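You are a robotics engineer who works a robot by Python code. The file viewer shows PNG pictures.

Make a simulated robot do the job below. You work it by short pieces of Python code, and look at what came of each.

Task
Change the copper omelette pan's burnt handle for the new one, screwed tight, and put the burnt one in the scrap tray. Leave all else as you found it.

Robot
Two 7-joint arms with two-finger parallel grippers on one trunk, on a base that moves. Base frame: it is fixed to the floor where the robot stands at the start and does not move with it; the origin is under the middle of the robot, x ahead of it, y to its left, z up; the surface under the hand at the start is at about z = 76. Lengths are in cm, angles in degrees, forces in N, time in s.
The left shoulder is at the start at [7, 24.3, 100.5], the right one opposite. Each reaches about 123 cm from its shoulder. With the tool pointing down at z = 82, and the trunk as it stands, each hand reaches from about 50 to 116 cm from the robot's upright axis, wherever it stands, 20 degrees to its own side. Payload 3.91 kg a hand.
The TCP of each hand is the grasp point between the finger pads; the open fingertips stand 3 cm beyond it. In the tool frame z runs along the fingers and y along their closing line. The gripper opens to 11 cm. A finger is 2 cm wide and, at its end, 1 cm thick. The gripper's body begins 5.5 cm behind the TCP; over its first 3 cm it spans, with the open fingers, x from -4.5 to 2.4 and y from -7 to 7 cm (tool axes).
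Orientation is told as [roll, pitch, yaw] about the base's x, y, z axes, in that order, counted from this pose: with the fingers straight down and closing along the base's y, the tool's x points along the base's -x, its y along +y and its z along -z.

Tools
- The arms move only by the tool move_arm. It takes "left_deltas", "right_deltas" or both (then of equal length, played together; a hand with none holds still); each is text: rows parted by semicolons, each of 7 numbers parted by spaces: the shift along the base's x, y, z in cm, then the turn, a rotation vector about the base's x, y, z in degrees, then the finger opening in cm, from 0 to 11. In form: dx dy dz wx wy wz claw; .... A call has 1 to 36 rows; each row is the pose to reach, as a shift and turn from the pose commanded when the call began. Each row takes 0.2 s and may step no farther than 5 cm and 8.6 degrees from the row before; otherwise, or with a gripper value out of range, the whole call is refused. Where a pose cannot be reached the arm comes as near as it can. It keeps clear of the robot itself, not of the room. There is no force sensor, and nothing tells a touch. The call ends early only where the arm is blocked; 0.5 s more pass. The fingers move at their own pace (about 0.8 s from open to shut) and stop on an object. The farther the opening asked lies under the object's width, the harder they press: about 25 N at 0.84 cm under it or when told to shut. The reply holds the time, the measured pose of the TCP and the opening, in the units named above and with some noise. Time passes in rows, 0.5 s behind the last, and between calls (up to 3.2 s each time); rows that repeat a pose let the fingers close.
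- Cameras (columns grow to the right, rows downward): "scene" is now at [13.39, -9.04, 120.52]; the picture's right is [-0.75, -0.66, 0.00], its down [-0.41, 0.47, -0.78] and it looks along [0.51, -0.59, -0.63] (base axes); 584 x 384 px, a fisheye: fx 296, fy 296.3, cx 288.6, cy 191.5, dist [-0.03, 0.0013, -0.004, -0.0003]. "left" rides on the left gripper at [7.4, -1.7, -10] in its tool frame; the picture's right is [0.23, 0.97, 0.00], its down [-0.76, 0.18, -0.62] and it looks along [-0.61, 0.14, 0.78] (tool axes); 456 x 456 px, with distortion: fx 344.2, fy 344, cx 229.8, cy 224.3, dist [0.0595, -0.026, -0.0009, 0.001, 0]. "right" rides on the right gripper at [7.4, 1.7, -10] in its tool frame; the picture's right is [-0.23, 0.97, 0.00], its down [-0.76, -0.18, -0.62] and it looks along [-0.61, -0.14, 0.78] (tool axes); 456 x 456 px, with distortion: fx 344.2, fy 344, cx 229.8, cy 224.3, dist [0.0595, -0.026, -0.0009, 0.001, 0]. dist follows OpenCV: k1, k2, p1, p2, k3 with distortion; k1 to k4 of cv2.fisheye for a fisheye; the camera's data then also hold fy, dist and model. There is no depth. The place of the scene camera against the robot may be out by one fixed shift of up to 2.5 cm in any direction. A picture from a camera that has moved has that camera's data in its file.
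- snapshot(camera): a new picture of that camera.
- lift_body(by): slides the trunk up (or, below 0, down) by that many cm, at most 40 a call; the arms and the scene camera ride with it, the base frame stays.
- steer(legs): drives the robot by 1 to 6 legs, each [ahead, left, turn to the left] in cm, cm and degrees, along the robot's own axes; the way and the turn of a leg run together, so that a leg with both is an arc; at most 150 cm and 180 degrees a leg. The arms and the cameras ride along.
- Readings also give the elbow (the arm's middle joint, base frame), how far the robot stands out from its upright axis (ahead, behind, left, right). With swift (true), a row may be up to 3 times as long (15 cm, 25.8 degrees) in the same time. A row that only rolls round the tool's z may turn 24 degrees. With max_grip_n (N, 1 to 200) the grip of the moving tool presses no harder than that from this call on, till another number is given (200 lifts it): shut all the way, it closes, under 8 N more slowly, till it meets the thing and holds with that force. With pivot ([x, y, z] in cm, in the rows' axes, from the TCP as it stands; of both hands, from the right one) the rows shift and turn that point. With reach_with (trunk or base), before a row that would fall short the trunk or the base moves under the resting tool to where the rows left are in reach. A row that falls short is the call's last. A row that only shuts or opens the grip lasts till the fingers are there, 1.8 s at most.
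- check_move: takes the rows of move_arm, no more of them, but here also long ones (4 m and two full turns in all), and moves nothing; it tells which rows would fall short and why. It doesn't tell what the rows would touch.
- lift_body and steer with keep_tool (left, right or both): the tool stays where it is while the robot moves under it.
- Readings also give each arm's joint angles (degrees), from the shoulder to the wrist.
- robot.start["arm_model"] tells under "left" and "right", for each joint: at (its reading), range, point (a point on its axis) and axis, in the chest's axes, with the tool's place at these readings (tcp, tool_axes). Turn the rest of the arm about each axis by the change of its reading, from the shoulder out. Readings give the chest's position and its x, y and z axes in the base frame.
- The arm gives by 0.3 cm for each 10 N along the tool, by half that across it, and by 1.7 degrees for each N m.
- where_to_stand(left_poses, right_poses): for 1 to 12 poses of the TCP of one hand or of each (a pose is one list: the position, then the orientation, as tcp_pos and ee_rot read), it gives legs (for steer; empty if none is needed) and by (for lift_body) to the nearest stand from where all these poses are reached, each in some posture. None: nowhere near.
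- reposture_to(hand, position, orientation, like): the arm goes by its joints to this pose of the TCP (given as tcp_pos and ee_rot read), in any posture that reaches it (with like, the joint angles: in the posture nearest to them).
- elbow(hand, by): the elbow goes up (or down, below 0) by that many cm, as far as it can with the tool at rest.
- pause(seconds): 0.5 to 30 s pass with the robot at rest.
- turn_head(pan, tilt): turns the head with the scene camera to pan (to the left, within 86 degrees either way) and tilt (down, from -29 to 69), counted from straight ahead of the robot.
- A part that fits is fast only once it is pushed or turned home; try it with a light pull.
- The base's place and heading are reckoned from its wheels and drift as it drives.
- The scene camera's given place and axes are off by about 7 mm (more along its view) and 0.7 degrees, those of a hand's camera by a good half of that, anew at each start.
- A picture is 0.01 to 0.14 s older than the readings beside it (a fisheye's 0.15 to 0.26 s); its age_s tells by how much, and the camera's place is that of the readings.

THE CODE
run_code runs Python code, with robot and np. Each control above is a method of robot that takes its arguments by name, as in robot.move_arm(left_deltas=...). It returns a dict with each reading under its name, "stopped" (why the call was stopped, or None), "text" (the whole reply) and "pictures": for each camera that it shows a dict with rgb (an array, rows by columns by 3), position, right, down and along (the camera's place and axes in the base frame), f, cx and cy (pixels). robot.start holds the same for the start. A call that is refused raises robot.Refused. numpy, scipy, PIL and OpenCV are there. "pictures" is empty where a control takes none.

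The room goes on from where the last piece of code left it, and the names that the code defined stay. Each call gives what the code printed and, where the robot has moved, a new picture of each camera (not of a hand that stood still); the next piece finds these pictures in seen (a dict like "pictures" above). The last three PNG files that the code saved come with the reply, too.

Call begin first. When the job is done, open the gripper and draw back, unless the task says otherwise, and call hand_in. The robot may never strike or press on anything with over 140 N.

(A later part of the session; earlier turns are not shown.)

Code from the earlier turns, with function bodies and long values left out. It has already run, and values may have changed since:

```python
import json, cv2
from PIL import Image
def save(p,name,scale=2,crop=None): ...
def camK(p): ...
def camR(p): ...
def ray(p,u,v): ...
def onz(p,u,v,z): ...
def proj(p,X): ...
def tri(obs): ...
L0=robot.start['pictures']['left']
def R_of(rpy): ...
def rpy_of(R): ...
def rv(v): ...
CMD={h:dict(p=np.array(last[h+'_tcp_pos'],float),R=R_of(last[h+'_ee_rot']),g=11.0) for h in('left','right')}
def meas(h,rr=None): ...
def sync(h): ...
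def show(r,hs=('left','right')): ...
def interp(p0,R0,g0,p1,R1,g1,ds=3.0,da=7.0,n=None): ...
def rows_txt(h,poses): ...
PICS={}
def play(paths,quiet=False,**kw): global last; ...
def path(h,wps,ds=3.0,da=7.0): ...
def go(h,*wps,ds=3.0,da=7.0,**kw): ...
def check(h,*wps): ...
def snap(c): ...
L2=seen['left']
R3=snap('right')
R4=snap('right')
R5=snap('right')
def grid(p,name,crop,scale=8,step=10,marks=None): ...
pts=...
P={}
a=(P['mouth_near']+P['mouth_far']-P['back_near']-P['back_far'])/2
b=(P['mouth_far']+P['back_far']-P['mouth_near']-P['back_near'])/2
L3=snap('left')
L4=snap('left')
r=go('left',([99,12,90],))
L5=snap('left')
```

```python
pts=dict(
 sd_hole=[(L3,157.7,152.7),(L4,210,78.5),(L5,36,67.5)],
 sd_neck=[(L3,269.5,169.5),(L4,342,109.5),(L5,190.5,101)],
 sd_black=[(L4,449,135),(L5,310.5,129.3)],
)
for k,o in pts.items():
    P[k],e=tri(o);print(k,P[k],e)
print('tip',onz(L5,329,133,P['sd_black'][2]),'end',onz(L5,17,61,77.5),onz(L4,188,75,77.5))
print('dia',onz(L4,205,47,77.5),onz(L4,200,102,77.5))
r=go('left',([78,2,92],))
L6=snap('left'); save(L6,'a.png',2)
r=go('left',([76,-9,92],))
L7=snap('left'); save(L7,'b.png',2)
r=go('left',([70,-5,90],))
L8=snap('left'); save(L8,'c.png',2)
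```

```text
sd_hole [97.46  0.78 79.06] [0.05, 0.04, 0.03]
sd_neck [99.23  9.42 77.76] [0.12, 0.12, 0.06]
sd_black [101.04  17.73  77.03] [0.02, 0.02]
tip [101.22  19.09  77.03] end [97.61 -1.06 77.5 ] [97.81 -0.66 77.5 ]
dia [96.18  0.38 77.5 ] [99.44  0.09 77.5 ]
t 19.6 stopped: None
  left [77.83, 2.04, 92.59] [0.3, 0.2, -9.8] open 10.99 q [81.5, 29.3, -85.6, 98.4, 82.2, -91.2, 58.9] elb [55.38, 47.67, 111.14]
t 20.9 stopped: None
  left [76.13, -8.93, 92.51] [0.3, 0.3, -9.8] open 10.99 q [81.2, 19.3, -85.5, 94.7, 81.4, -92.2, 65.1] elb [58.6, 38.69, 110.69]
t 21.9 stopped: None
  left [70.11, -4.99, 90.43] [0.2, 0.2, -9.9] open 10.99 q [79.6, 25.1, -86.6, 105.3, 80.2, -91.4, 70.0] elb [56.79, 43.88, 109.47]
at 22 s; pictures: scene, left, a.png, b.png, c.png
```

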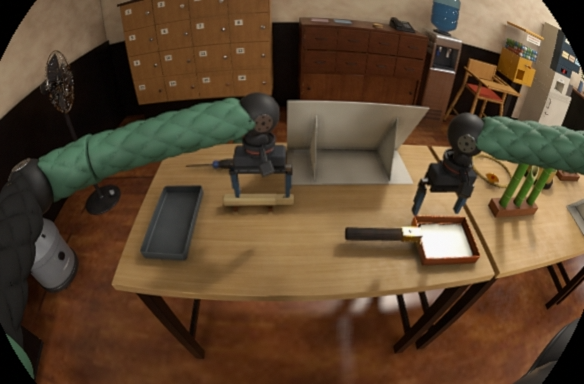

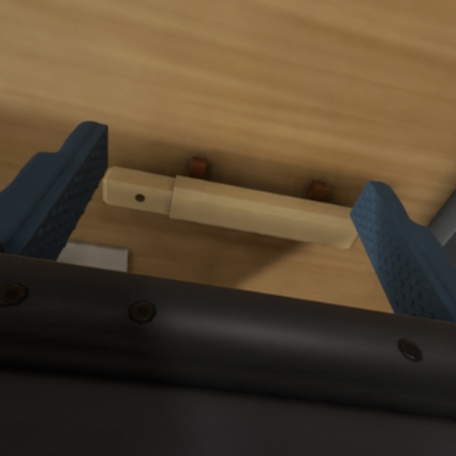

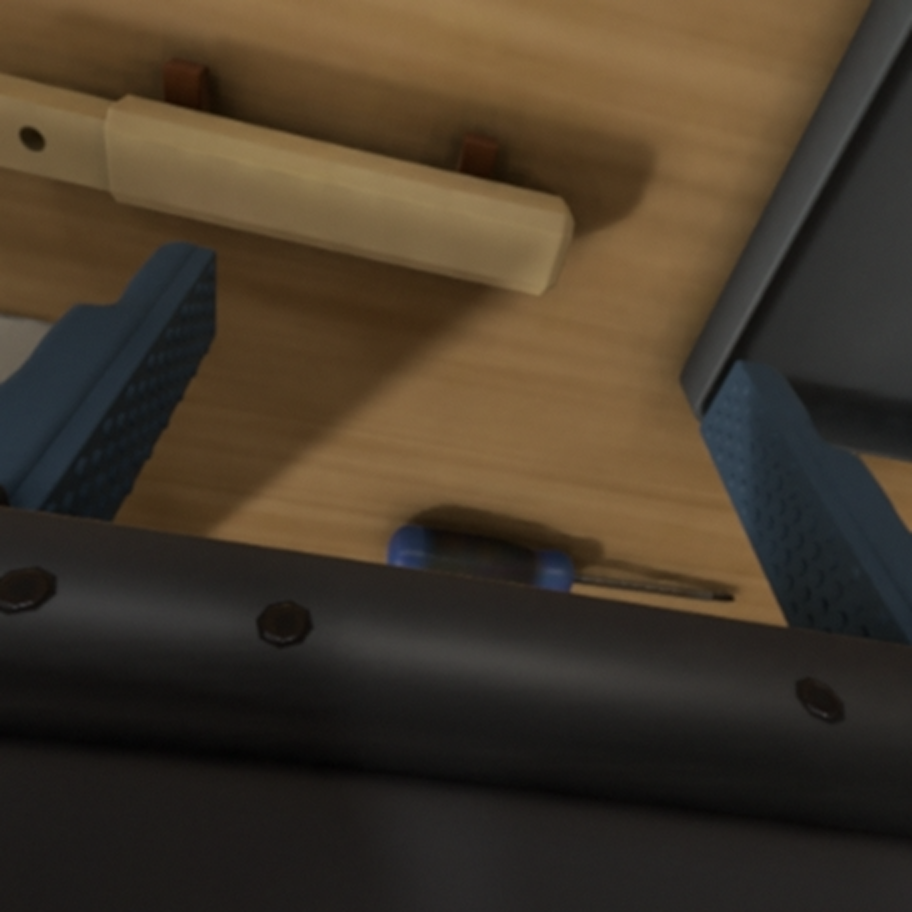

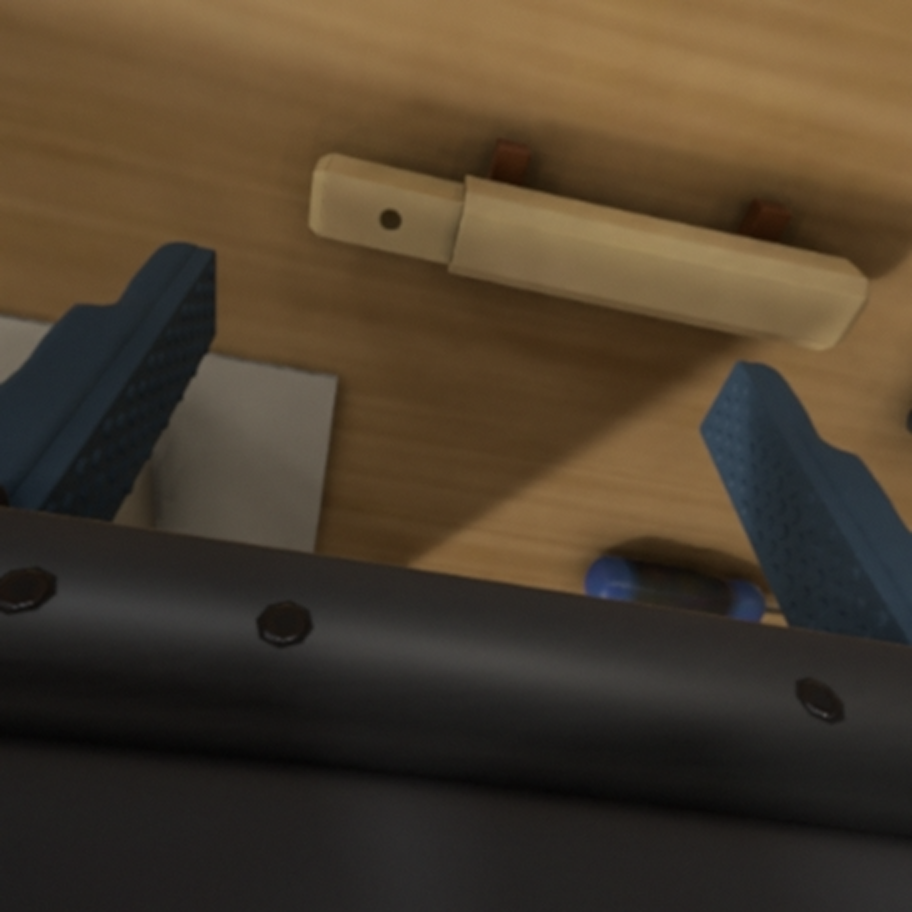

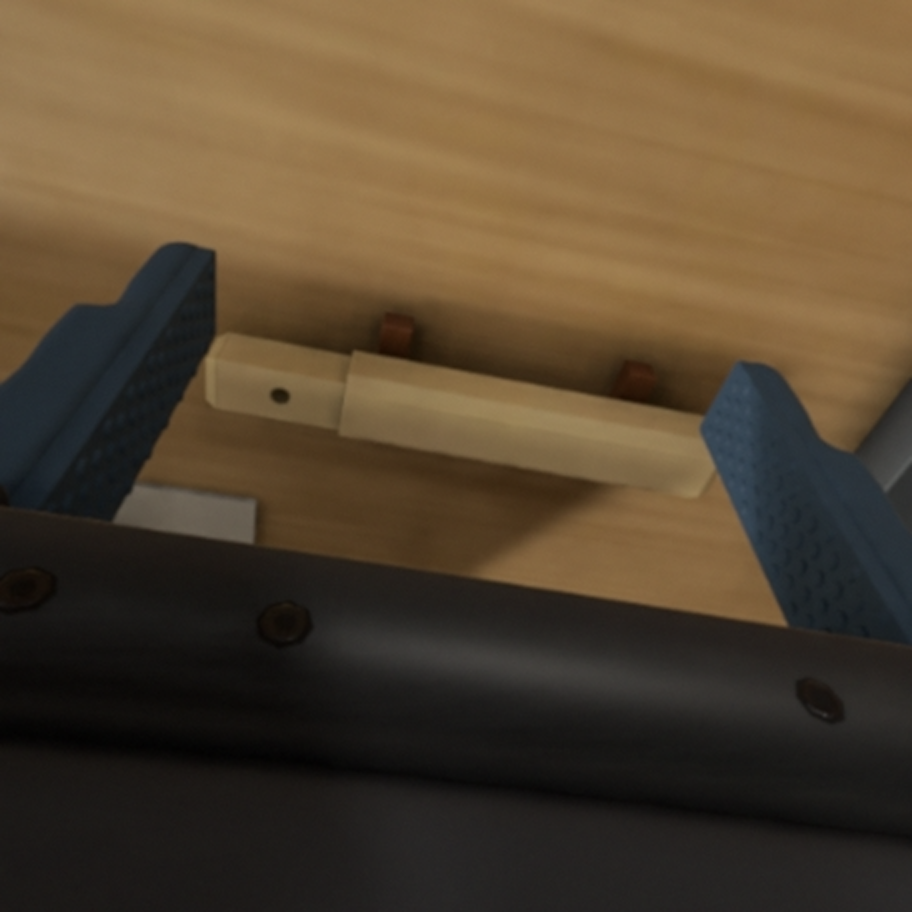

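```python
pts=dict(
 nh_hole=[(L6,16,69),(L7,195,109),(L8,140,197.5)],
 nh_shoulder_far=[(L6,57,99),(L7,224.5,135),(L8,170,216.5)],
 nh_end_far=[(L6,270,147),(L7,413,174),(L8,348,248)],
 stand_c=[(L7,168.5,187.5),(L8,127.5,249),(L0,182,88)],
 rest1=[(L6,93,31),(L7,256,71),(L8,199,157.5)],
)
for k,o in pts.items():
    P[k],e=tri(o);print(k,P[k],e)
check('left',([90,5,95],[0,0,-50]),([98.8,7,90],[0,0,-102]),([98.8,7,79.5],))
check('left',([90,5,95],[0,0,30]),([98.8,7,90],[0,0,78]),([98.8,7,79.5],))
grid(L5,'a.png',(10,20,200,130),5)
grid(L5,'b.png',(180,80,345,150),6)
```

```text
nh_hole [ 77.13 -11.24  79.32] [0.09, 0.04, 0.13]
nh_shoulder_far [78.78 -9.16 79.38] [0.05, 0.02, 0.07]
nh_end_far [81.12  5.19 79.59] [0.04, 0.04, 0.07]
stand_c [ 85.66 -14.01  75.91] [0.13, 0.08, 0.05]
rest1 [75.3  -7.12 76.2 ] [0.04, 0.04, 0.08]
every row is in reach
every row is in reach
at 22 s; pictures: scene, a.png, b.png
```

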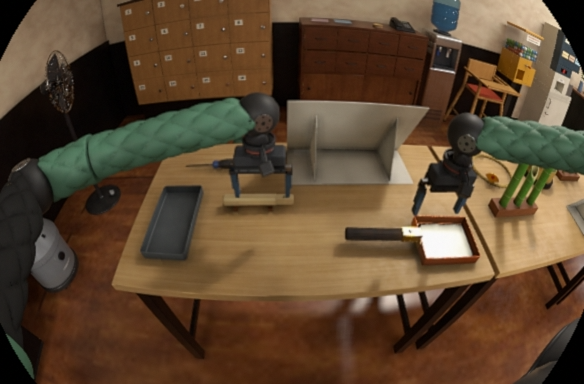

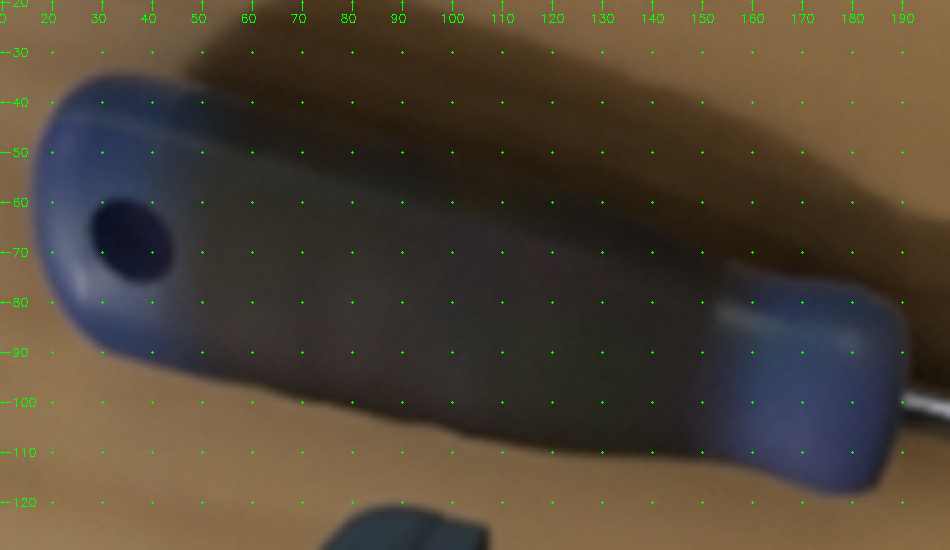

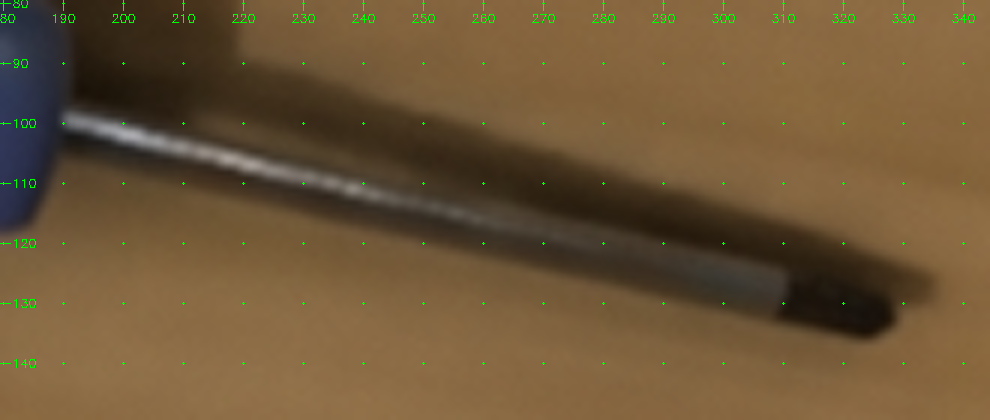

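```python
def snapt(h):
    r=robot.snapshot(camera=h); p=r['pictures'][h]; PICS[h]=p
    return p
r=robot.snapshot(camera='right'); print(r.keys())
CAL_R=[]
sc=P['screw']
for yaw in (-100,-55,35,80):
    Rt=R_of([0,0,yaw]); pos=sc+Rt@np.array([1.5,0,-8.5])
    go('right',(pos,Rt),quiet=True); r=robot.pause(seconds=0.6); last=r; show(r,['right'])
    p=snapt('right'); CAL_R.append(p); print(proj(p,sc))
ims=[]
for p in CAL_R:
    u,v=proj(p,sc).astype(int); ims.append(cv2.resize(p['rgb'][max(0,v-70):max(0,v-70)+140,u-70:u+70],None,fx=4,fy=4,interpolation=cv2.INTER_CUBIC))
Image.fromarray(np.vstack([np.hstack(ims[:2]),np.hstack(ims[2:])])).save('a.png')
```

```text
dict_keys(['stopped', 'text', 'taken', 'pictures'])
t 25.6 stopped: None
  right [56.77, -39.88, 90.43] [0.0, 0.2, -100.0] open 11.02 q [-47.3, 112.2, 29.6, 128.8, 89.3, -65.1, 153.1] elb [25.57, -73.57, 130.97]
[238.02 144.36]
t 27.9 stopped: None
  right [55.46, -40.17, 90.49] [0.0, 0.2, -55.1] open 11.02 q [-46.3, 110.7, 28.8, 130.1, 88.4, -66.0, 108.4] elb [24.39, -74.32, 130.47]
[237.59 146.28]
t 31.6 stopped: None
  right [55.29, -42.26, 90.37] [0.1, 0.0, 34.9] open 11.02 q [-44.8, 107.8, 27.4, 129.6, 87.5, -67.5, 15.9] elb [22.18, -75.2, 129.19]
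[234.35 145.18]
t 33.9 stopped: None
  right [56.1, -42.89, 90.36] [0.1, 0.0, 80.1] open 11.02 q [-45.2, 108.3, 27.7, 128.1, 88.2, -67.2, -30.5] elb [22.52, -75.15, 129.57]
[232.82 144.53]
at 34 s; pictures: scene, right, a.png
```

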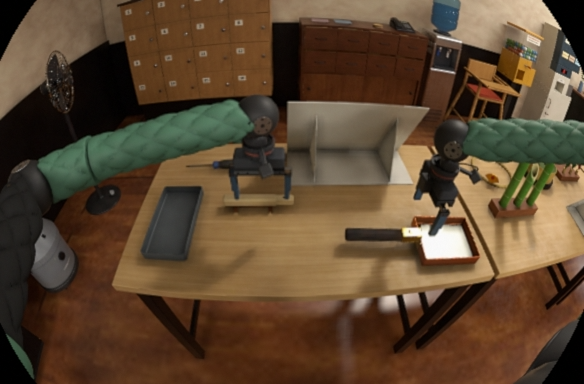

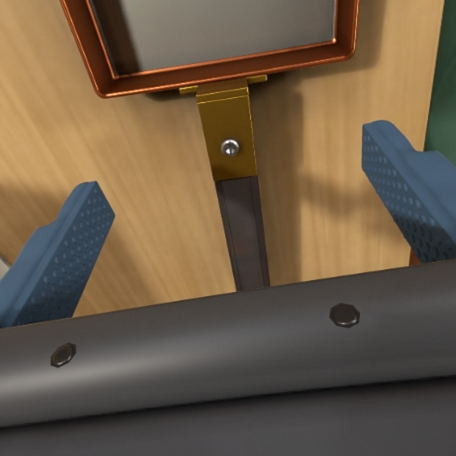

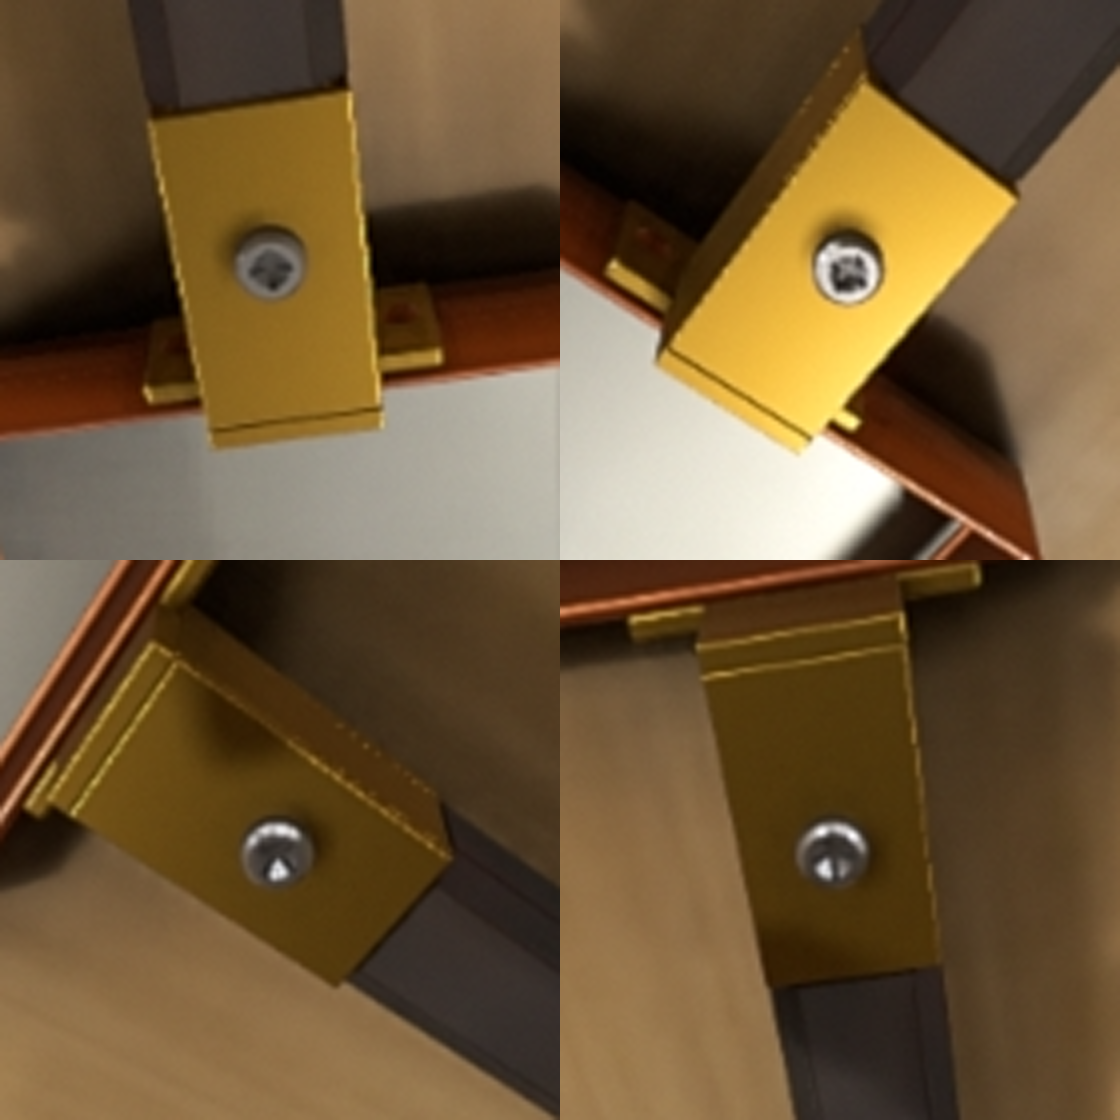

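```python
for rpy,dist in (([0,28,-10],8.5),([30,0,-10],11),([0,-30,-10],9.5),([-30,0,-10],11)):
    Rt=R_of(rpy); pos=sc+Rt@np.array([1.5,0,-dist])
    go('right',(pos,Rt),quiet=True); r=robot.pause(seconds=0.6); last=r; show(r,['right'])
    p=snapt('right'); CAL_R.append(p); print(proj(p,sc))
def mosaic(ps,X,name,h=70,s=4):
    ims=[];org=[]
    for p in ps:
        u,v=proj(p,X).astype(int); x0=int(np.clip(u-h,0,456-2*h));y0=int(np.clip(v-h,0,456-2*h));org.append((x0,y0))
        ims.append(cv2.resize(p['rgb'][y0:y0+2*h,x0:x0+2*h],None,fx=s,fy=s,interpolation=cv2.INTER_CUBIC))
    while len(ims)%2: ims.append(ims[0]*0)
    Image.fromarray(np.vstack([np.hstack(ims[i:i+2]) for i in range(0,len(ims),2)])).save(name)
    return org
print(mosaic(CAL_R[4:],sc,'a.png'))
```

```text
t 37.8 stopped: None
  right [59.15, -41.86, 89.94] [0.0, 28.2, -9.9] open 11.02 q [-52.1, 123.6, 27.1, 112.9, 121.5, -74.7, 42.7] elb [33.75, -68.26, 135.27]
[234.6  149.35]
t 40.7 stopped: None
  right [53.76, -46.62, 91.26] [29.5, 0.0, -9.9] open 11.02 q [-35.9, 83.3, 27.0, 124.3, 103.9, -66.8, 35.2] elb [7.14, -78.24, 113.1]
[237.41 130.15]
t 43.9 stopped: None
  right [50.8, -40.58, 89.37] [1.3, -28.7, -10.5] open 11.02 q [-40.8, 93.3, 20.3, 144.7, 45.3, -66.5, 78.0] elb [12.5, -78.2, 119.24]
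[236.87 134.94]
t 46.5 stopped: None
  right [56.06, -35.83, 91.39] [-29.1, 0.9, -10.6] open 11.02 q [-53.2, 132.7, 31.9, 129.8, 87.1, -81.7, 81.7] elb [39.65, -62.83, 138.72]
[237.23 125.19]
[(164, 79), (167, 60), (166, 64), (167, 55)]
at 46 s; pictures: scene, right, a.png
```

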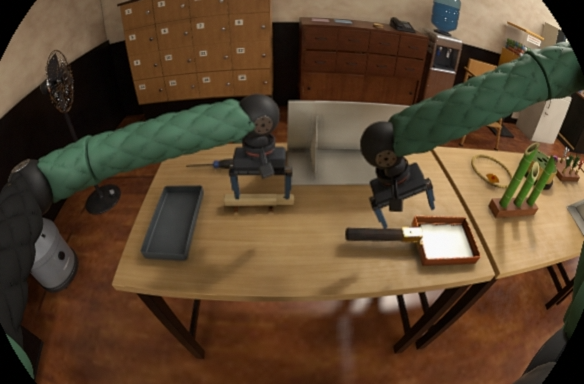

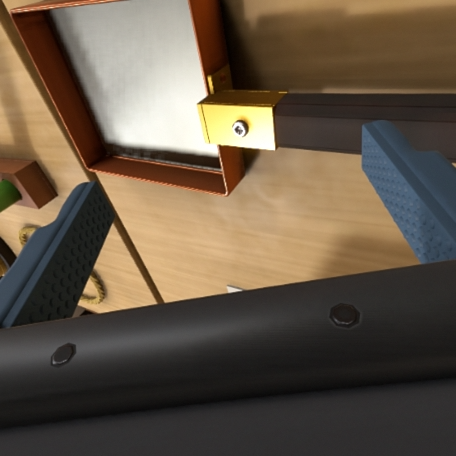

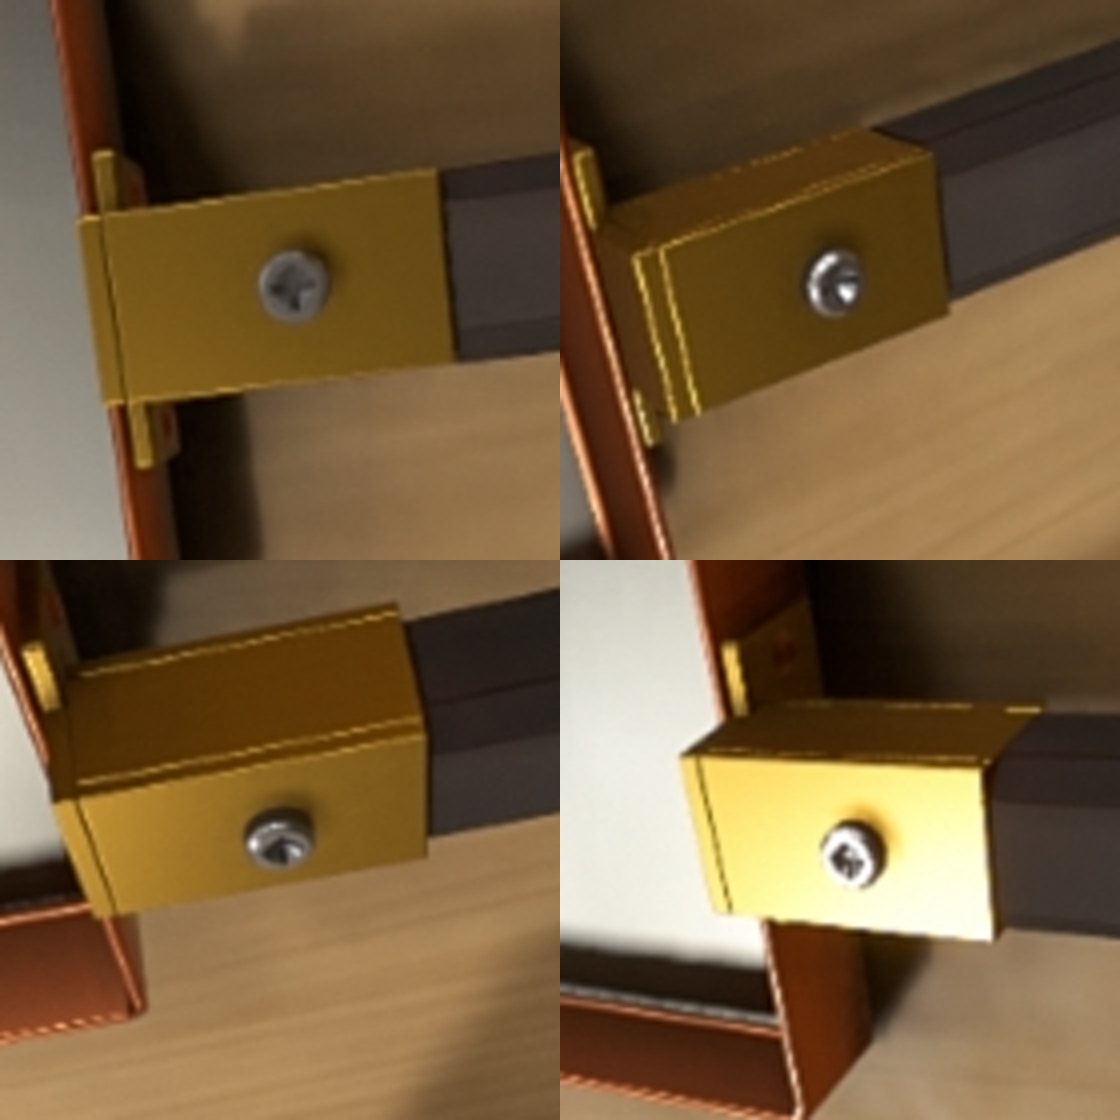

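```python
from scipy.optimize import least_squares
def px(org,X,Y,s=4): return (org[0]+(X%560+.5)/s-.5,org[1]+(Y%560+.5)/s-.5)
names=['mouth_near','mouth_far','back_near','back_far','screw']
orgs=[(168,74),(167,76),(164,75),(162,74),(164,79),(167,60),(166,64),(167,55)]
raw=[[(150,121),(352,90),(210,433),(381,407),(270,267)],
[(866,78),(1018,199),(666,346),(811,440),(848,272)],
[(452,856),(338,988),(176,661),(72,816),(278,857)],
[(941,964),(770,989),(906,644),(703,679),(833,856)],
[(437,168),(454,360),(100,216),(126,401),(293,286)],
[(934,153),(949,314),(660,249),(697,416),(837,285)],
[(425,733),(427,856),(75,798),(115,914),(280,846)],
[(983,769),(994,941),(698,757),(731,914),(850,857)]]
OBS=[]
for p,o,rw in zip(CAL_R,orgs,raw):
    for n,(X,Y) in zip(names,rw): OBS.append((p,n,px(o,X,Y)))
for n,o in dict(screw=[(R3,263.3,168.3),(R4,137.3,172.8),(R5,291.8,110.8)],mouth_near=[(R3,292.8,144.5),(R4,165.3,147.3),(R5,329.5,79)],mouth_far=[(R3,294,177.7),(R4,175.3,183.5),(R5,328.3,124.5)],back_near=[(R3,223.7,154.5),(R4,91.7,157.5),(R5,244,92.5)],back_far=[(R3,229.5,186.5),(R4,107.2,192.3),(R5,248.5,137)]).items():
    for p,u,v in o: OBS.append((p,n,(u,v)))
def corr(p,d):
    q=dict(p);Rc=camR(p);q['position']=np.array(p['position'])+Rc@d[:3];Rn=Rc@rv(d[3:6])
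    q['right'],q['down'],q['along']=Rn.T;return q
def bundle(OBS,init,fixed={}):
    ns=[n for n in init if n not in fixed]
    def f(x):
        pts={n:x[6+3*i:9+3*i] for i,n in enumerate(ns)};pts.update(fixed)
        e=[proj(corr(p,x[:6]),pts[n])-np.array(uv) for p,n,uv in OBS]
        return np.concatenate([np.ravel(e)/0.6,x[:3]/0.3,x[3:6]/0.35])
    x0=np.concatenate([np.zeros(6)]+[init[n] for n in ns])
    s=least_squares(f,x0); res=s.fun[:-6]*0.6
    cov=np.linalg.inv(s.jac.T@s.jac)
    print('rms',np.sqrt(np.mean(res**2)),'max',np.abs(res).max(),'d',s.x[:6],'sd',np.sqrt(np.diag(cov))[:9])
    return s.x[:6],{n:s.x[6+3*i:9+3*i] for i,n in enumerate(ns)},res
dR,PP,res=bundle(OBS,{n:P[n] for n in names})
for n in PP: print(n,PP[n])
print(res.reshape(-1,2)[:40].reshape(8,10))
```

```text
rms 0.9246435925046845 max 2.8142481389442366 d [-0.03 -0.03 -0.03  0.07  0.62 -0.21] sd [0.06 0.06 0.05 0.16 0.14 0.12 0.02 0.01 0.03]
mouth_near [ 55.84 -38.77  81.05]
mouth_far [ 58.56 -39.45  81.09]
back_near [ 54.59 -43.7   81.09]
back_far [ 57.32 -44.39  81.12]
screw [ 56.65 -41.33  81.41]
[[ 0.12 -0.19 -0.65  0.07 -0.11 -0.51  0.04  0.43  0.52  0.35]
 [-0.78  1.07 -0.75  0.   -0.21  0.91 -0.36  0.15 -0.85  0.53]
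 [ 0.71  0.23  0.54 -0.43  0.84 -1.22  0.19 -0.91  0.49 -0.67]
 [-0.8   0.63 -1.2   0.43 -0.91  0.37 -0.78 -0.31 -0.73  0.61]
 [-1.31  1.29 -0.92  1.21 -0.89  0.87 -0.69  1.08 -1.21  1.08]
 [ 0.16 -0.23  0.7   0.    0.12 -0.2   0.56 -0.45  0.59 -0.24]
 [ 2.19 -0.84  1.73 -0.22  1.74 -0.01  2.1  -0.14  1.78 -0.87]
 [-0.59 -2.81 -0.18 -2.49 -0.84 -2.74 -0.75 -2.4  -0.65 -2.24]]
at 46 s; pictures: none, as the robot has not moved
```

```python
P.update(PP)
sync('right'); sync('left')
play({'right':path('right',[([55,-40,105],[0,0,-10])]),
      'left':path('left',[([78,2,98],[0,0,10],7),([90,7,96],[0,0,50]),([98.5,7,88],[0,0,78])])})
r=robot.pause(seconds=0.5); last=r; show(r)
L9=snap('left'); save(L9,'a.png',2)
```

```text
t 50.0 stopped: None
  right [54.94, -40.15, 104.99] [0.0, 0.1, -10.0] open 11.02 q [-34.6, 106.6, 36.4, 131.3, 100.3, -81.5, 60.3] elb [19.56, -75.59, 131.43]
  left [98.41, 7.14, 88.17] [-0.2, -0.3, 78.1] open 6.99 q [79.5, 19.5, -82.5, 63.1, 78.9, -88.4, 121.2] elb [58.47, 38.77, 109.63]
t 50.5 stopped: None
  left [98.47, 6.95, 88.09] [-0.3, -0.3, 78.0] open 6.99 q [79.5, 19.4, -82.5, 63.1, 78.8, -88.4, 121.1] elb [58.47, 38.77, 109.63]
  right [54.98, -40.2, 104.94] [0.0, 0.1, -10.1] open 11.02 q [-34.6, 106.6, 36.4, 131.3, 100.3, -81.4, 60.3] elb [19.56, -75.59, 131.43]
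at 51 s; pictures: scene, right, left, a.png
```

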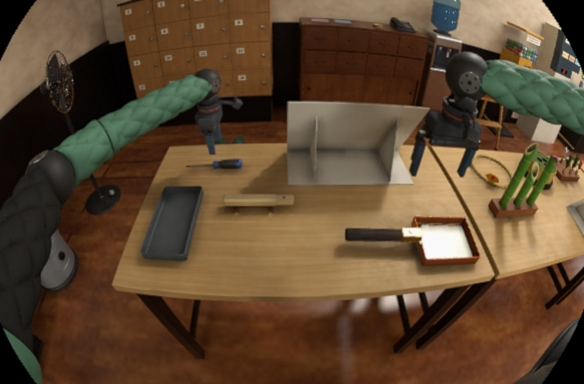

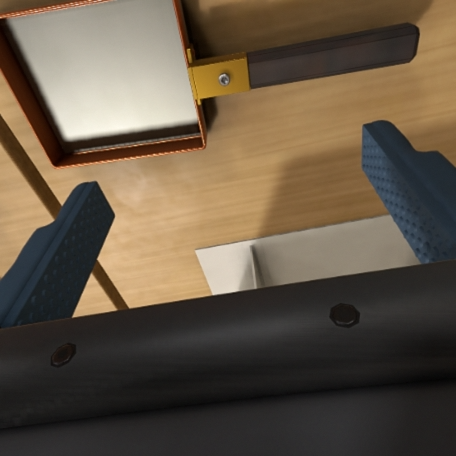

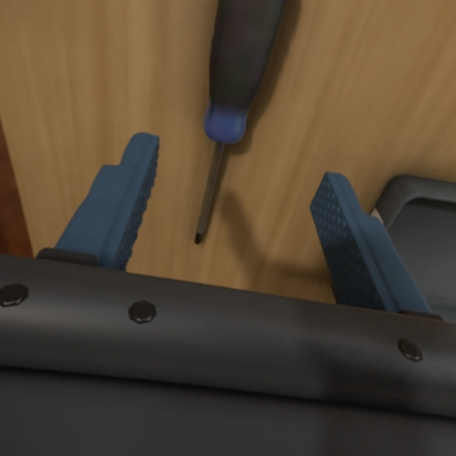

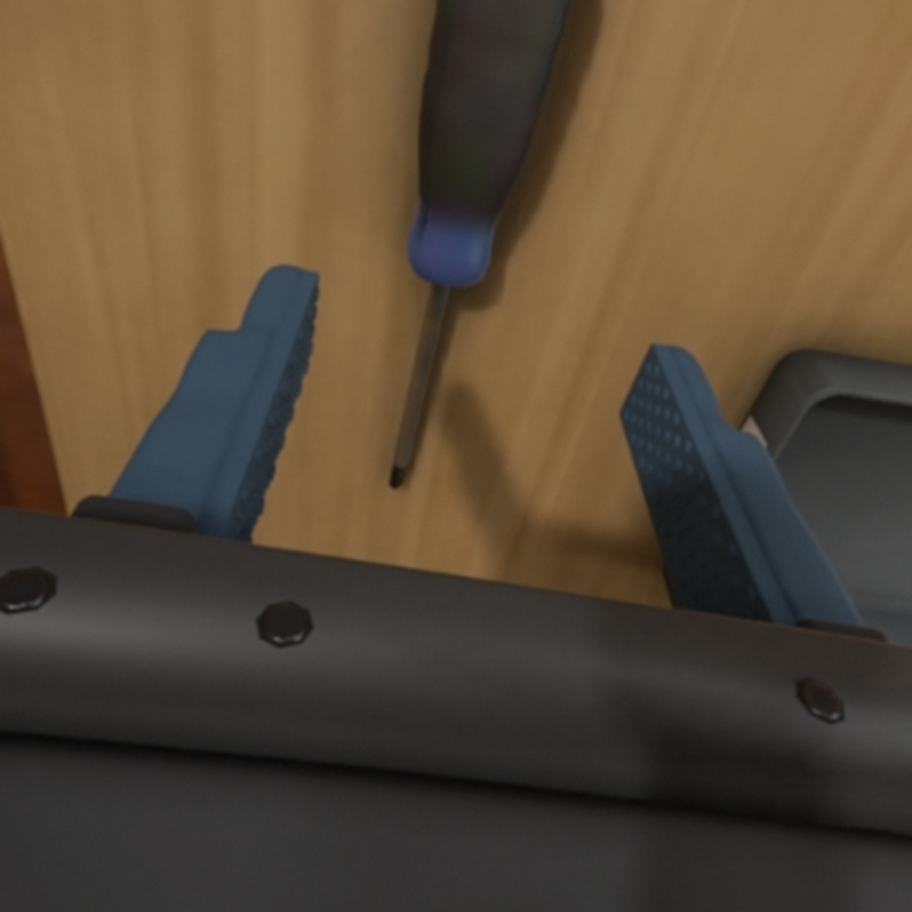

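```python
go('left',([97.7,2.5,86.5],),quiet=True); r=robot.pause(seconds=0.5); last=r; show(r,['left'])
L10=snap('left'); save(L10,'a.png',2)
print(tri([(L9,199.5,233.5),(L4,449,135),(L5,310.5,129.3)]))
print(tri([(L9,197.5,243.5),(L5,329,132.5),(L6,367,298.5)]))
```

```text
t 51.9 stopped: None
  left [97.64, 2.47, 86.49] [-0.1, -0.3, 77.9] open 6.99 q [78.4, 16.2, -82.4, 62.2, 77.5, -88.2, 123.4] elb [58.85, 35.55, 108.7]
(array([100.98,  17.68,  76.83]), [0.32, 0.19, 0.13])
(array([101.27,  19.32,  76.13]), [0.27, 0.27, 0.12])
at 52 s; pictures: scene, left, a.png
```

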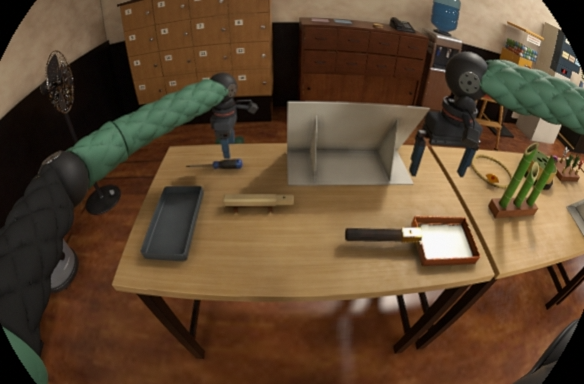

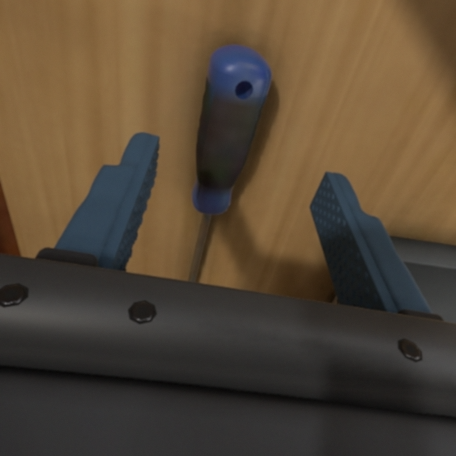

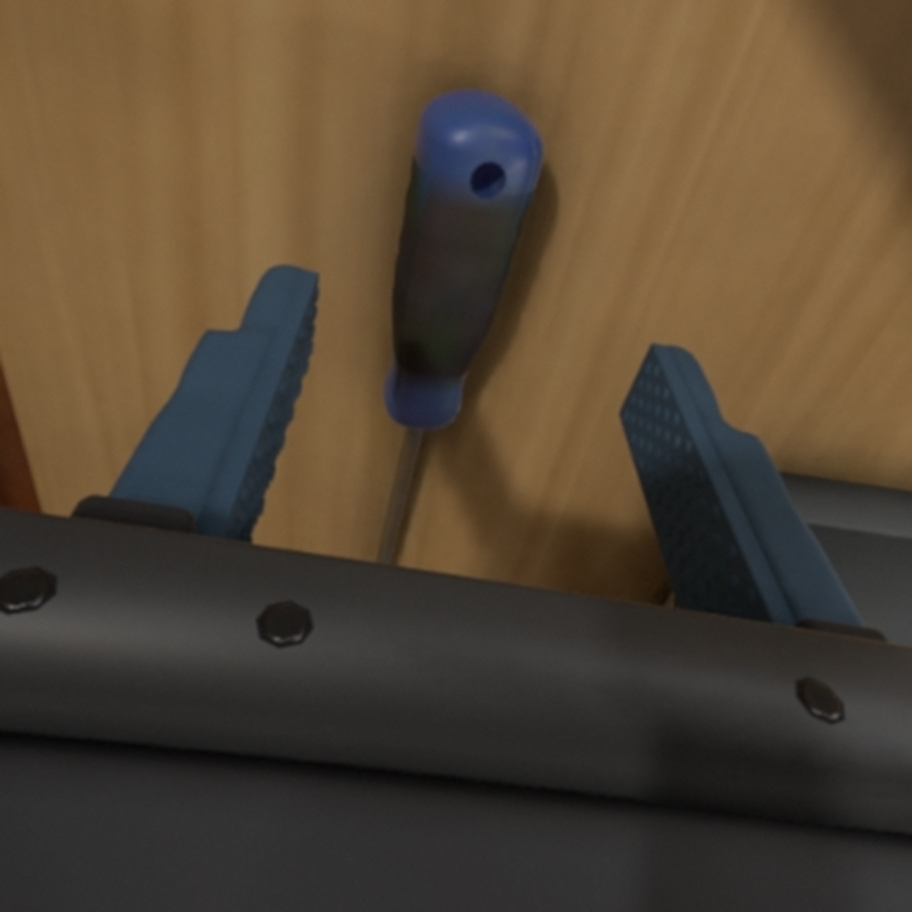

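```python
ol=dict(
 sd_hole=[(L3,157.7,152.7),(L4,210,78.5),(L5,36,67.5),(L10,243.5,89.5),(L0,290,226)],
 sd_black=[(L4,449,135),(L5,310.5,128.5),(L9,199.5,233.5)],
 sd_tip=[(L9,197.5,243.5),(L5,329,132.5),(L6,367,298.5)],
 nh_hole=[(L6,16,69),(L7,195,109),(L8,140,197.5)],
 stand_c=[(L7,168.5,187.5),(L8,127.5,249),(L0,182,88),(L2,195,44)],
 nh_shoulder_far=[(L6,57,99),(L7,224.5,135),(L8,170,216.5)],
 rest1=[(L6,93,31),(L7,256,71),(L8,199,157.5)],
)
OBSL=[(p,n,(u,v)) for n,o in ol.items() for p,u,v in o]
dL,PL,res=bundle(OBSL,{n:tri(o)[0] for n,o in ol.items()})
for n in PL: print(n,PL[n])
print(res.reshape(-1,2).T)
c=lambda p:corr(p,dL)
for z in (77.3,77.6):
  print('L10 butt',onz(c(L10),236,45,z),'wide',onz(c(L10),208,82,z),onz(c(L10),270,82,z),'collar',onz(c(L10),193,198,z),onz(c(L10),230.5,202,z),'shaft',onz(c(L10),193,281,z-.3))
  print('L5 butt',onz(c(L5),16,57,z),'wide',onz(c(L5),35,34,z),onz(c(L5),33,90,z),'collar',onz(c(L5),180,77,z),onz(c(L5),178,118,z),'neck',onz(c(L5),190,101,z))
```

```text
rms 0.7381112802869224 max 1.6342364784447625 d [-0.5  -0.08 -0.11 -0.29  0.08 -0.07] sd [0.06 0.19 0.24 0.13 0.12 0.09 0.03 0.03 0.31]
sd_hole [97.45  0.29 79.16]
sd_black [101.13  17.37  76.9 ]
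sd_tip [101.5   18.96  76.3 ]
nh_hole [ 77.18 -11.72  79.32]
stand_c [ 85.69 -14.46  76.07]
nh_shoulder_far [78.81 -9.63 79.44]
rest1 [75.33 -7.59 76.25]
[[-0.66 -0.01 -0.01 -0.9   0.12 -0.62  0.74  1.27  0.05  1.23 -1.22 -0.97
  -0.42  1.63 -1.26  0.81  0.51  0.15 -0.52 -0.23  0.87 -0.4  -0.52  1.04]
 [ 0.16 -0.78 -0.29  0.41  0.07 -0.21  1.23 -0.3  -0.74 -0.36  1.09  0.38
   0.67 -1.19  0.67 -0.13 -1.32  1.14  0.38  0.06 -0.51  0.02  0.16 -0.2 ]]
L10 butt [97.81 -1.26 77.3 ] wide [99.25  0.53 77.3 ] [95.94  0.46 77.3 ] collar [100.42   8.07  77.3 ] [97.88  8.34 77.3 ] shaft [100.86  16.79  77.  ]
L5 butt [97.49 -1.66 77.3 ] wide [96.15 -0.15 77.3 ] [99.4  -1.24 77.3 ] collar [97.97  8.2  77.3 ] [100.63   7.97  77.3 ] neck [99.43  8.81 77.3 ]
L10 butt [97.81 -1.32 77.6 ] wide [99.23  0.43 77.6 ] [95.97  0.37 77.6 ] collar [100.39   7.86  77.6 ] [97.88  8.13 77.6 ] shaft [100.82  16.45  77.3 ]
L5 butt [97.41 -1.5  77.6 ] wide [96.09 -0.01 77.6 ] [99.29 -1.09 77.6 ] collar [97.88  8.24 77.6 ] [100.51   8.    77.6 ] neck [99.32  8.83 77.6 ]
at 52 s; pictures: none, as the robot has not moved
```

```python
def cl(p): return corr(p,dL)
def cr(p): return corr(p,dR)
SD_GRASP=np.array([98.98,6.64,79.3]); SD_YAW=78.6
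go('left',([98.98,6.64,84],[0,0,SD_YAW],6),quiet=True)
go('left',(SD_GRASP,),ds=1.0); r=robot.pause(seconds=0.5); last=r; show(r,['left'])
save(snap('left'),'a.png',2)
```

```text
t 54.2 stopped: None
  left [98.9, 6.77, 79.06] [0.1, -0.4, 78.3] open 5.97 q [75.4, 17.1, -84.5, 58.1, 77.0, -83.3, 119.5] elb [58.33, 36.79, 105.45]
t 54.7 stopped: None
  left [98.9, 6.78, 79.1] [0.1, -0.4, 78.3] open 5.97 q [75.5, 17.1, -84.5, 58.1, 77.0, -83.3, 119.5] elb [58.33, 36.79, 105.45]
at 55 s; pictures: scene, left, a.png
```

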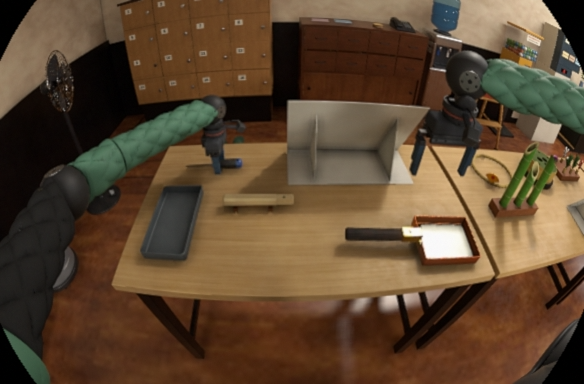

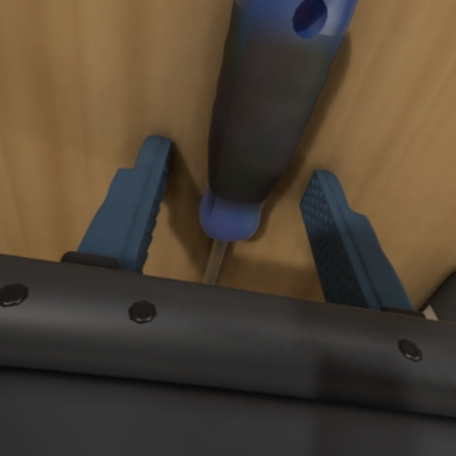

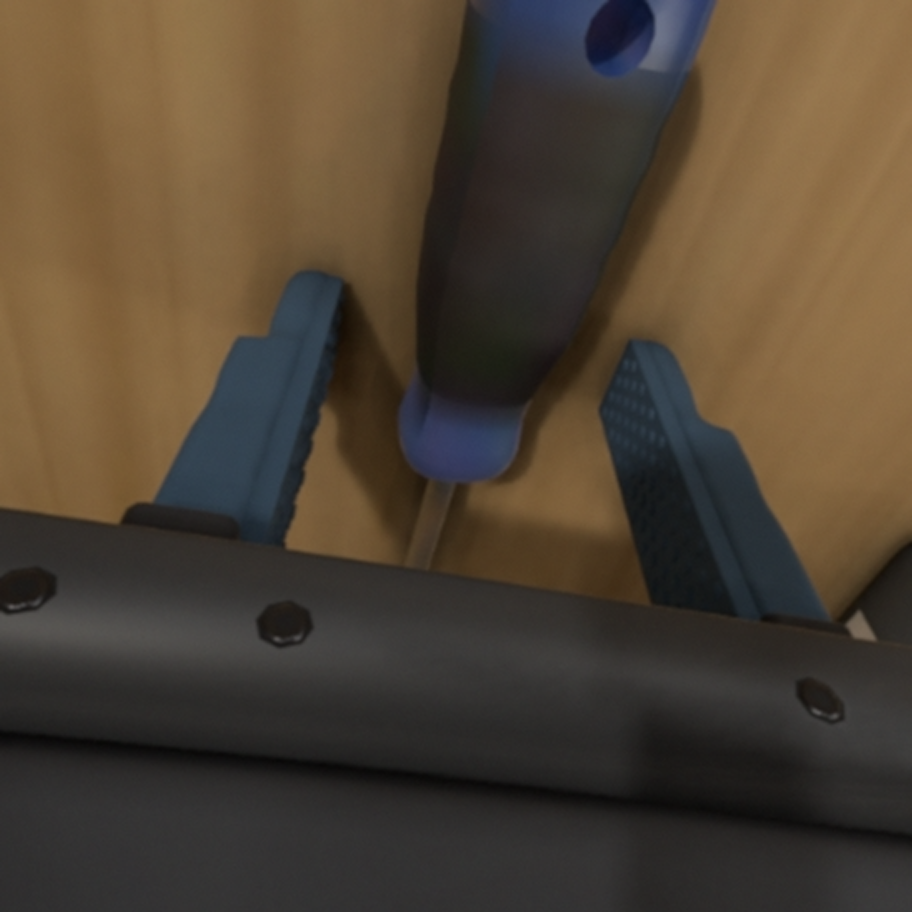

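```python
def settle(h,t=0.5,q=False):
    global last
    last=robot.pause(seconds=t)
    if not q: show(last,[h] if isinstance(h,str) else h)
    return last
go('left',(SD_GRASP+[0,0,0.25],),quiet=True)
go('left',(None,None,0)); settle('left')
SD_PICK=meas('left')
La=snap('left'); save(La,'a.png',2)
go('left',(CMD['left']['p']+[0,0,8],),ds=1.5); settle('left')
Lb=snap('left'); save(Lb,'b.png',2)
```

```text
t 56.0 stopped: None
  left [98.89, 6.67, 79.5] [0.2, -0.5, 78.3] open 2.83 q [75.6, 17.1, -84.4, 58.1, 77.0, -83.7, 119.5] elb [58.1, 36.44, 105.57]
t 56.5 stopped: None
  left [98.89, 6.67, 79.5] [0.2, -0.5, 78.3] open 2.83 q [75.6, 17.1, -84.4, 58.1, 77.0, -83.7, 119.5] elb [58.1, 36.44, 105.57]
t 58.2 stopped: None
  left [98.95, 6.58, 87.48] [0.2, -0.5, 78.3] open 2.83 q [79.5, 18.4, -82.7, 61.4, 78.8, -88.5, 120.9] elb [58.65, 38.06, 109.26]
t 58.7 stopped: None
  left [98.97, 6.74, 87.56] [0.2, -0.5, 78.3] open 2.83 q [79.5, 18.5, -82.7, 61.6, 78.7, -88.5, 121.0] elb [58.85, 37.59, 109.36]
at 59 s; pictures: scene, left, a.png, b.png
```

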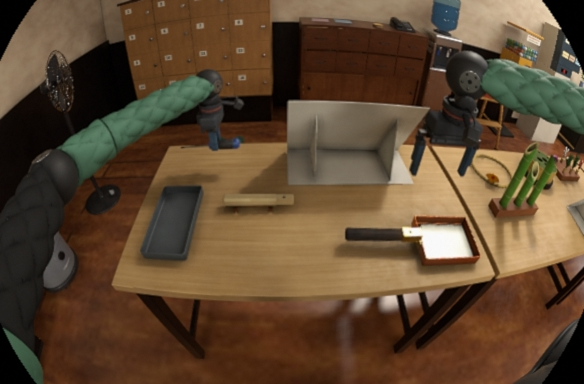

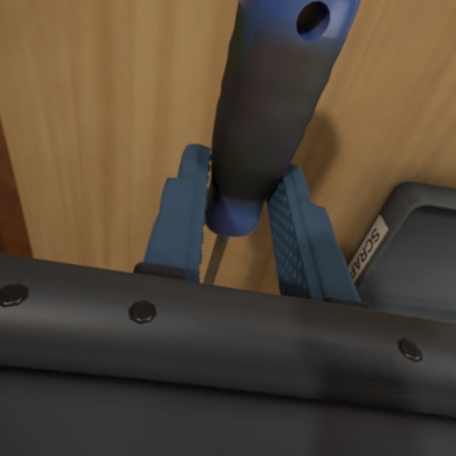

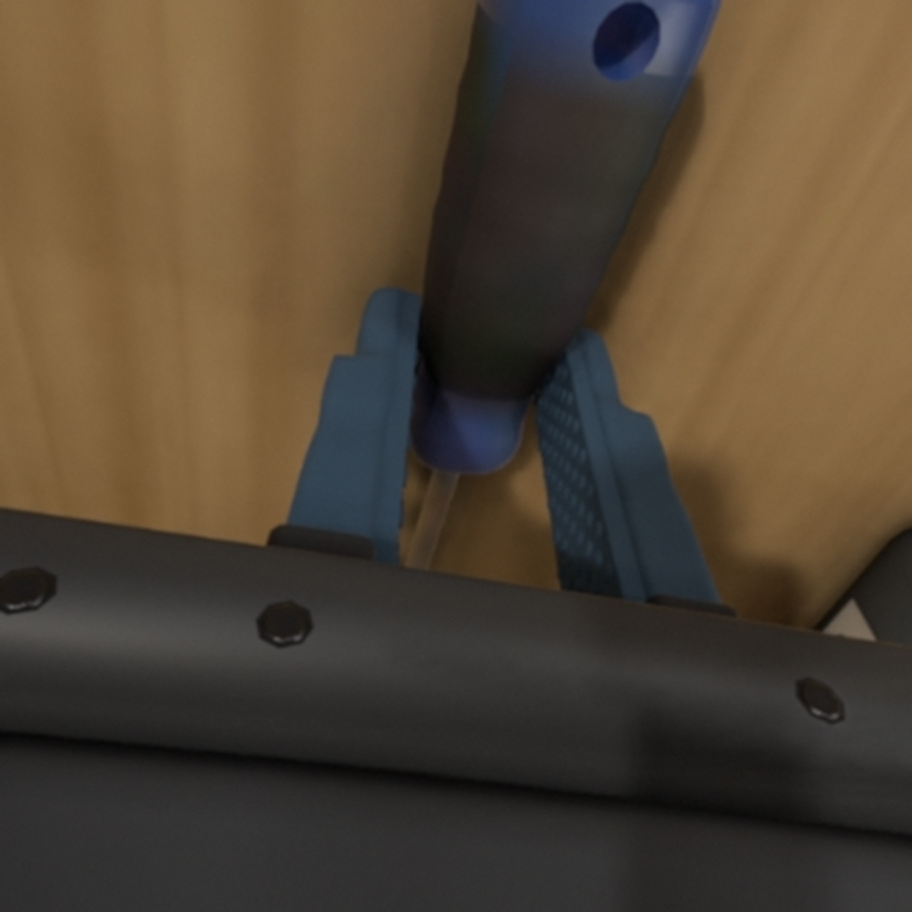

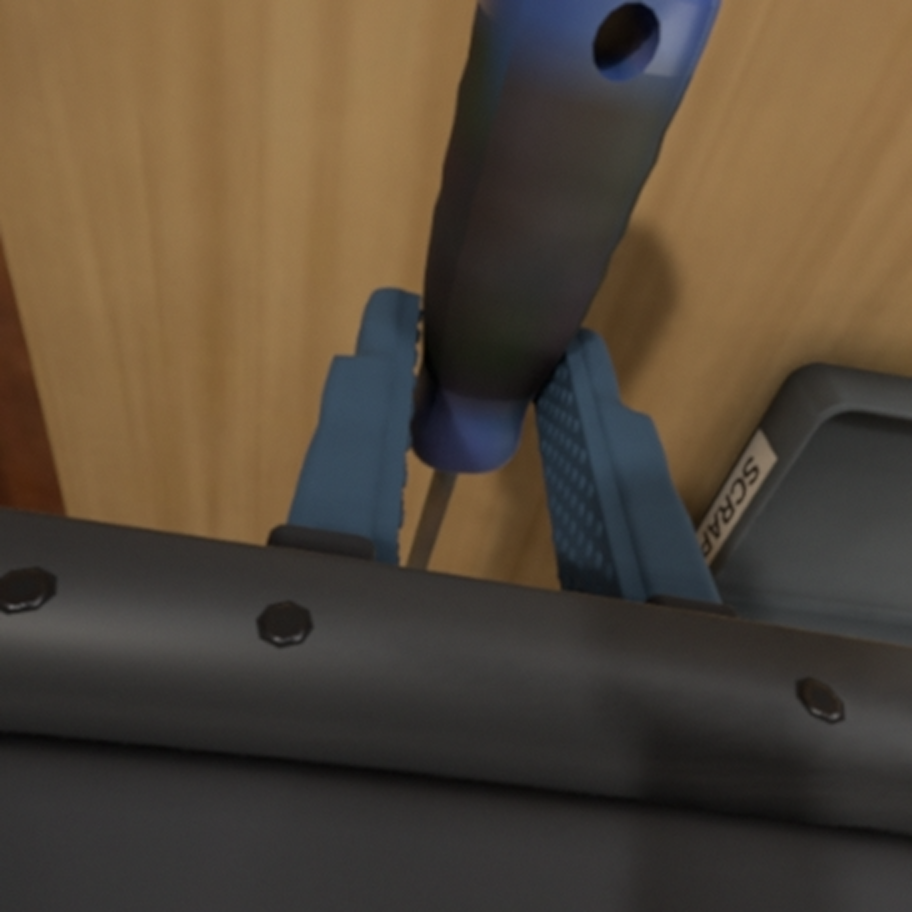

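```python
def Raxes(z,x):
    z=np.array(z,float);z/=np.linalg.norm(z);x=np.array(x,float);x-=z*(x@z);x/=np.linalg.norm(x)
    return np.stack([x,np.cross(z,x),z],1)
def hd(a,el=0): 
    a=np.radians(a);el=np.radians(el);return np.array([np.cos(a)*np.cos(el),np.sin(a)*np.cos(el),np.sin(el)])
R_HO=Raxes(hd(-90),[0,0,1])
print(rpy_of(R_HO))
check('left',([90,7,98],),([75,0,100],Raxes(hd(-95,-45),[0,0,1])),([66,-16,98],R_HO))
```

```text
solution.py:74: UserWarning: Gimbal lock detected. Setting third angle to zero since it is not possible to uniquely determine all angles.
[-90.  90.   0.]
every row is in reach
at 59 s; pictures: scene
```

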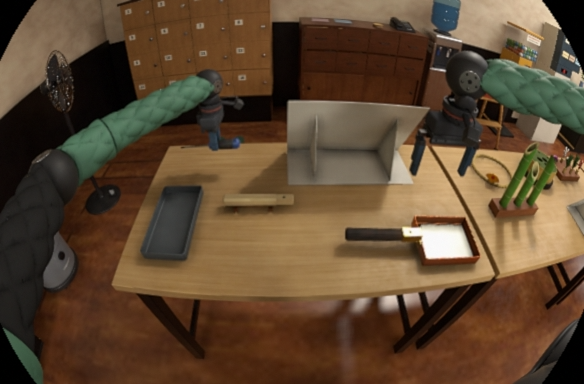

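```python
go('left',([90,7,98],),([75,0,100],Raxes(hd(-95,-45),[0,0,1])),([66,-16,98],R_HO),ds=2.5,da=6)
r=robot.turn_head(pan=-20,tilt=42); last=r
go('right',([60,-32,110],[0,0,45],7),([64,-26,112],[0,0,90]))
settle(['left','right'])
Ra=snap('right'); save(Ra,'a.png',2); Sa=snap('scene'); save(Sa,'b.png',3,(150,0,450,280))
```

```text
t 63.5 stopped: None
  left [65.86, -15.98, 98.08] [3.6, 89.6, 93.8] open 2.83 q [41.1, 24.9, -53.2, 111.5, 102.6, -33.9, 132.9] elb [41.78, 44.33, 81.82]
t 68.0 stopped: None
  right [64.03, -26.12, 112.02] [0.0, 0.0, 89.9] open 7.02 q [-46.7, 126.9, 53.7, 121.3, 110.9, -78.0, -31.9] elb [34.14, -65.7, 140.91]
t 68.5 stopped: None
  left [65.88, -15.93, 98.08] [6.0, 89.5, 96.3] open 2.83 q [41.3, 25.0, -53.4, 111.6, 102.3, -33.9, 133.4] elb [41.96, 44.44, 82.15]
  right [64.02, -26.1, 112.0] [0.0, 0.0, 89.7] open 7.02 q [-46.7, 127.0, 53.7, 121.3, 110.9, -78.0, -31.8] elb [34.14, -65.7, 140.91]
at 68 s; pictures: scene, right, left, a.png, b.png
```

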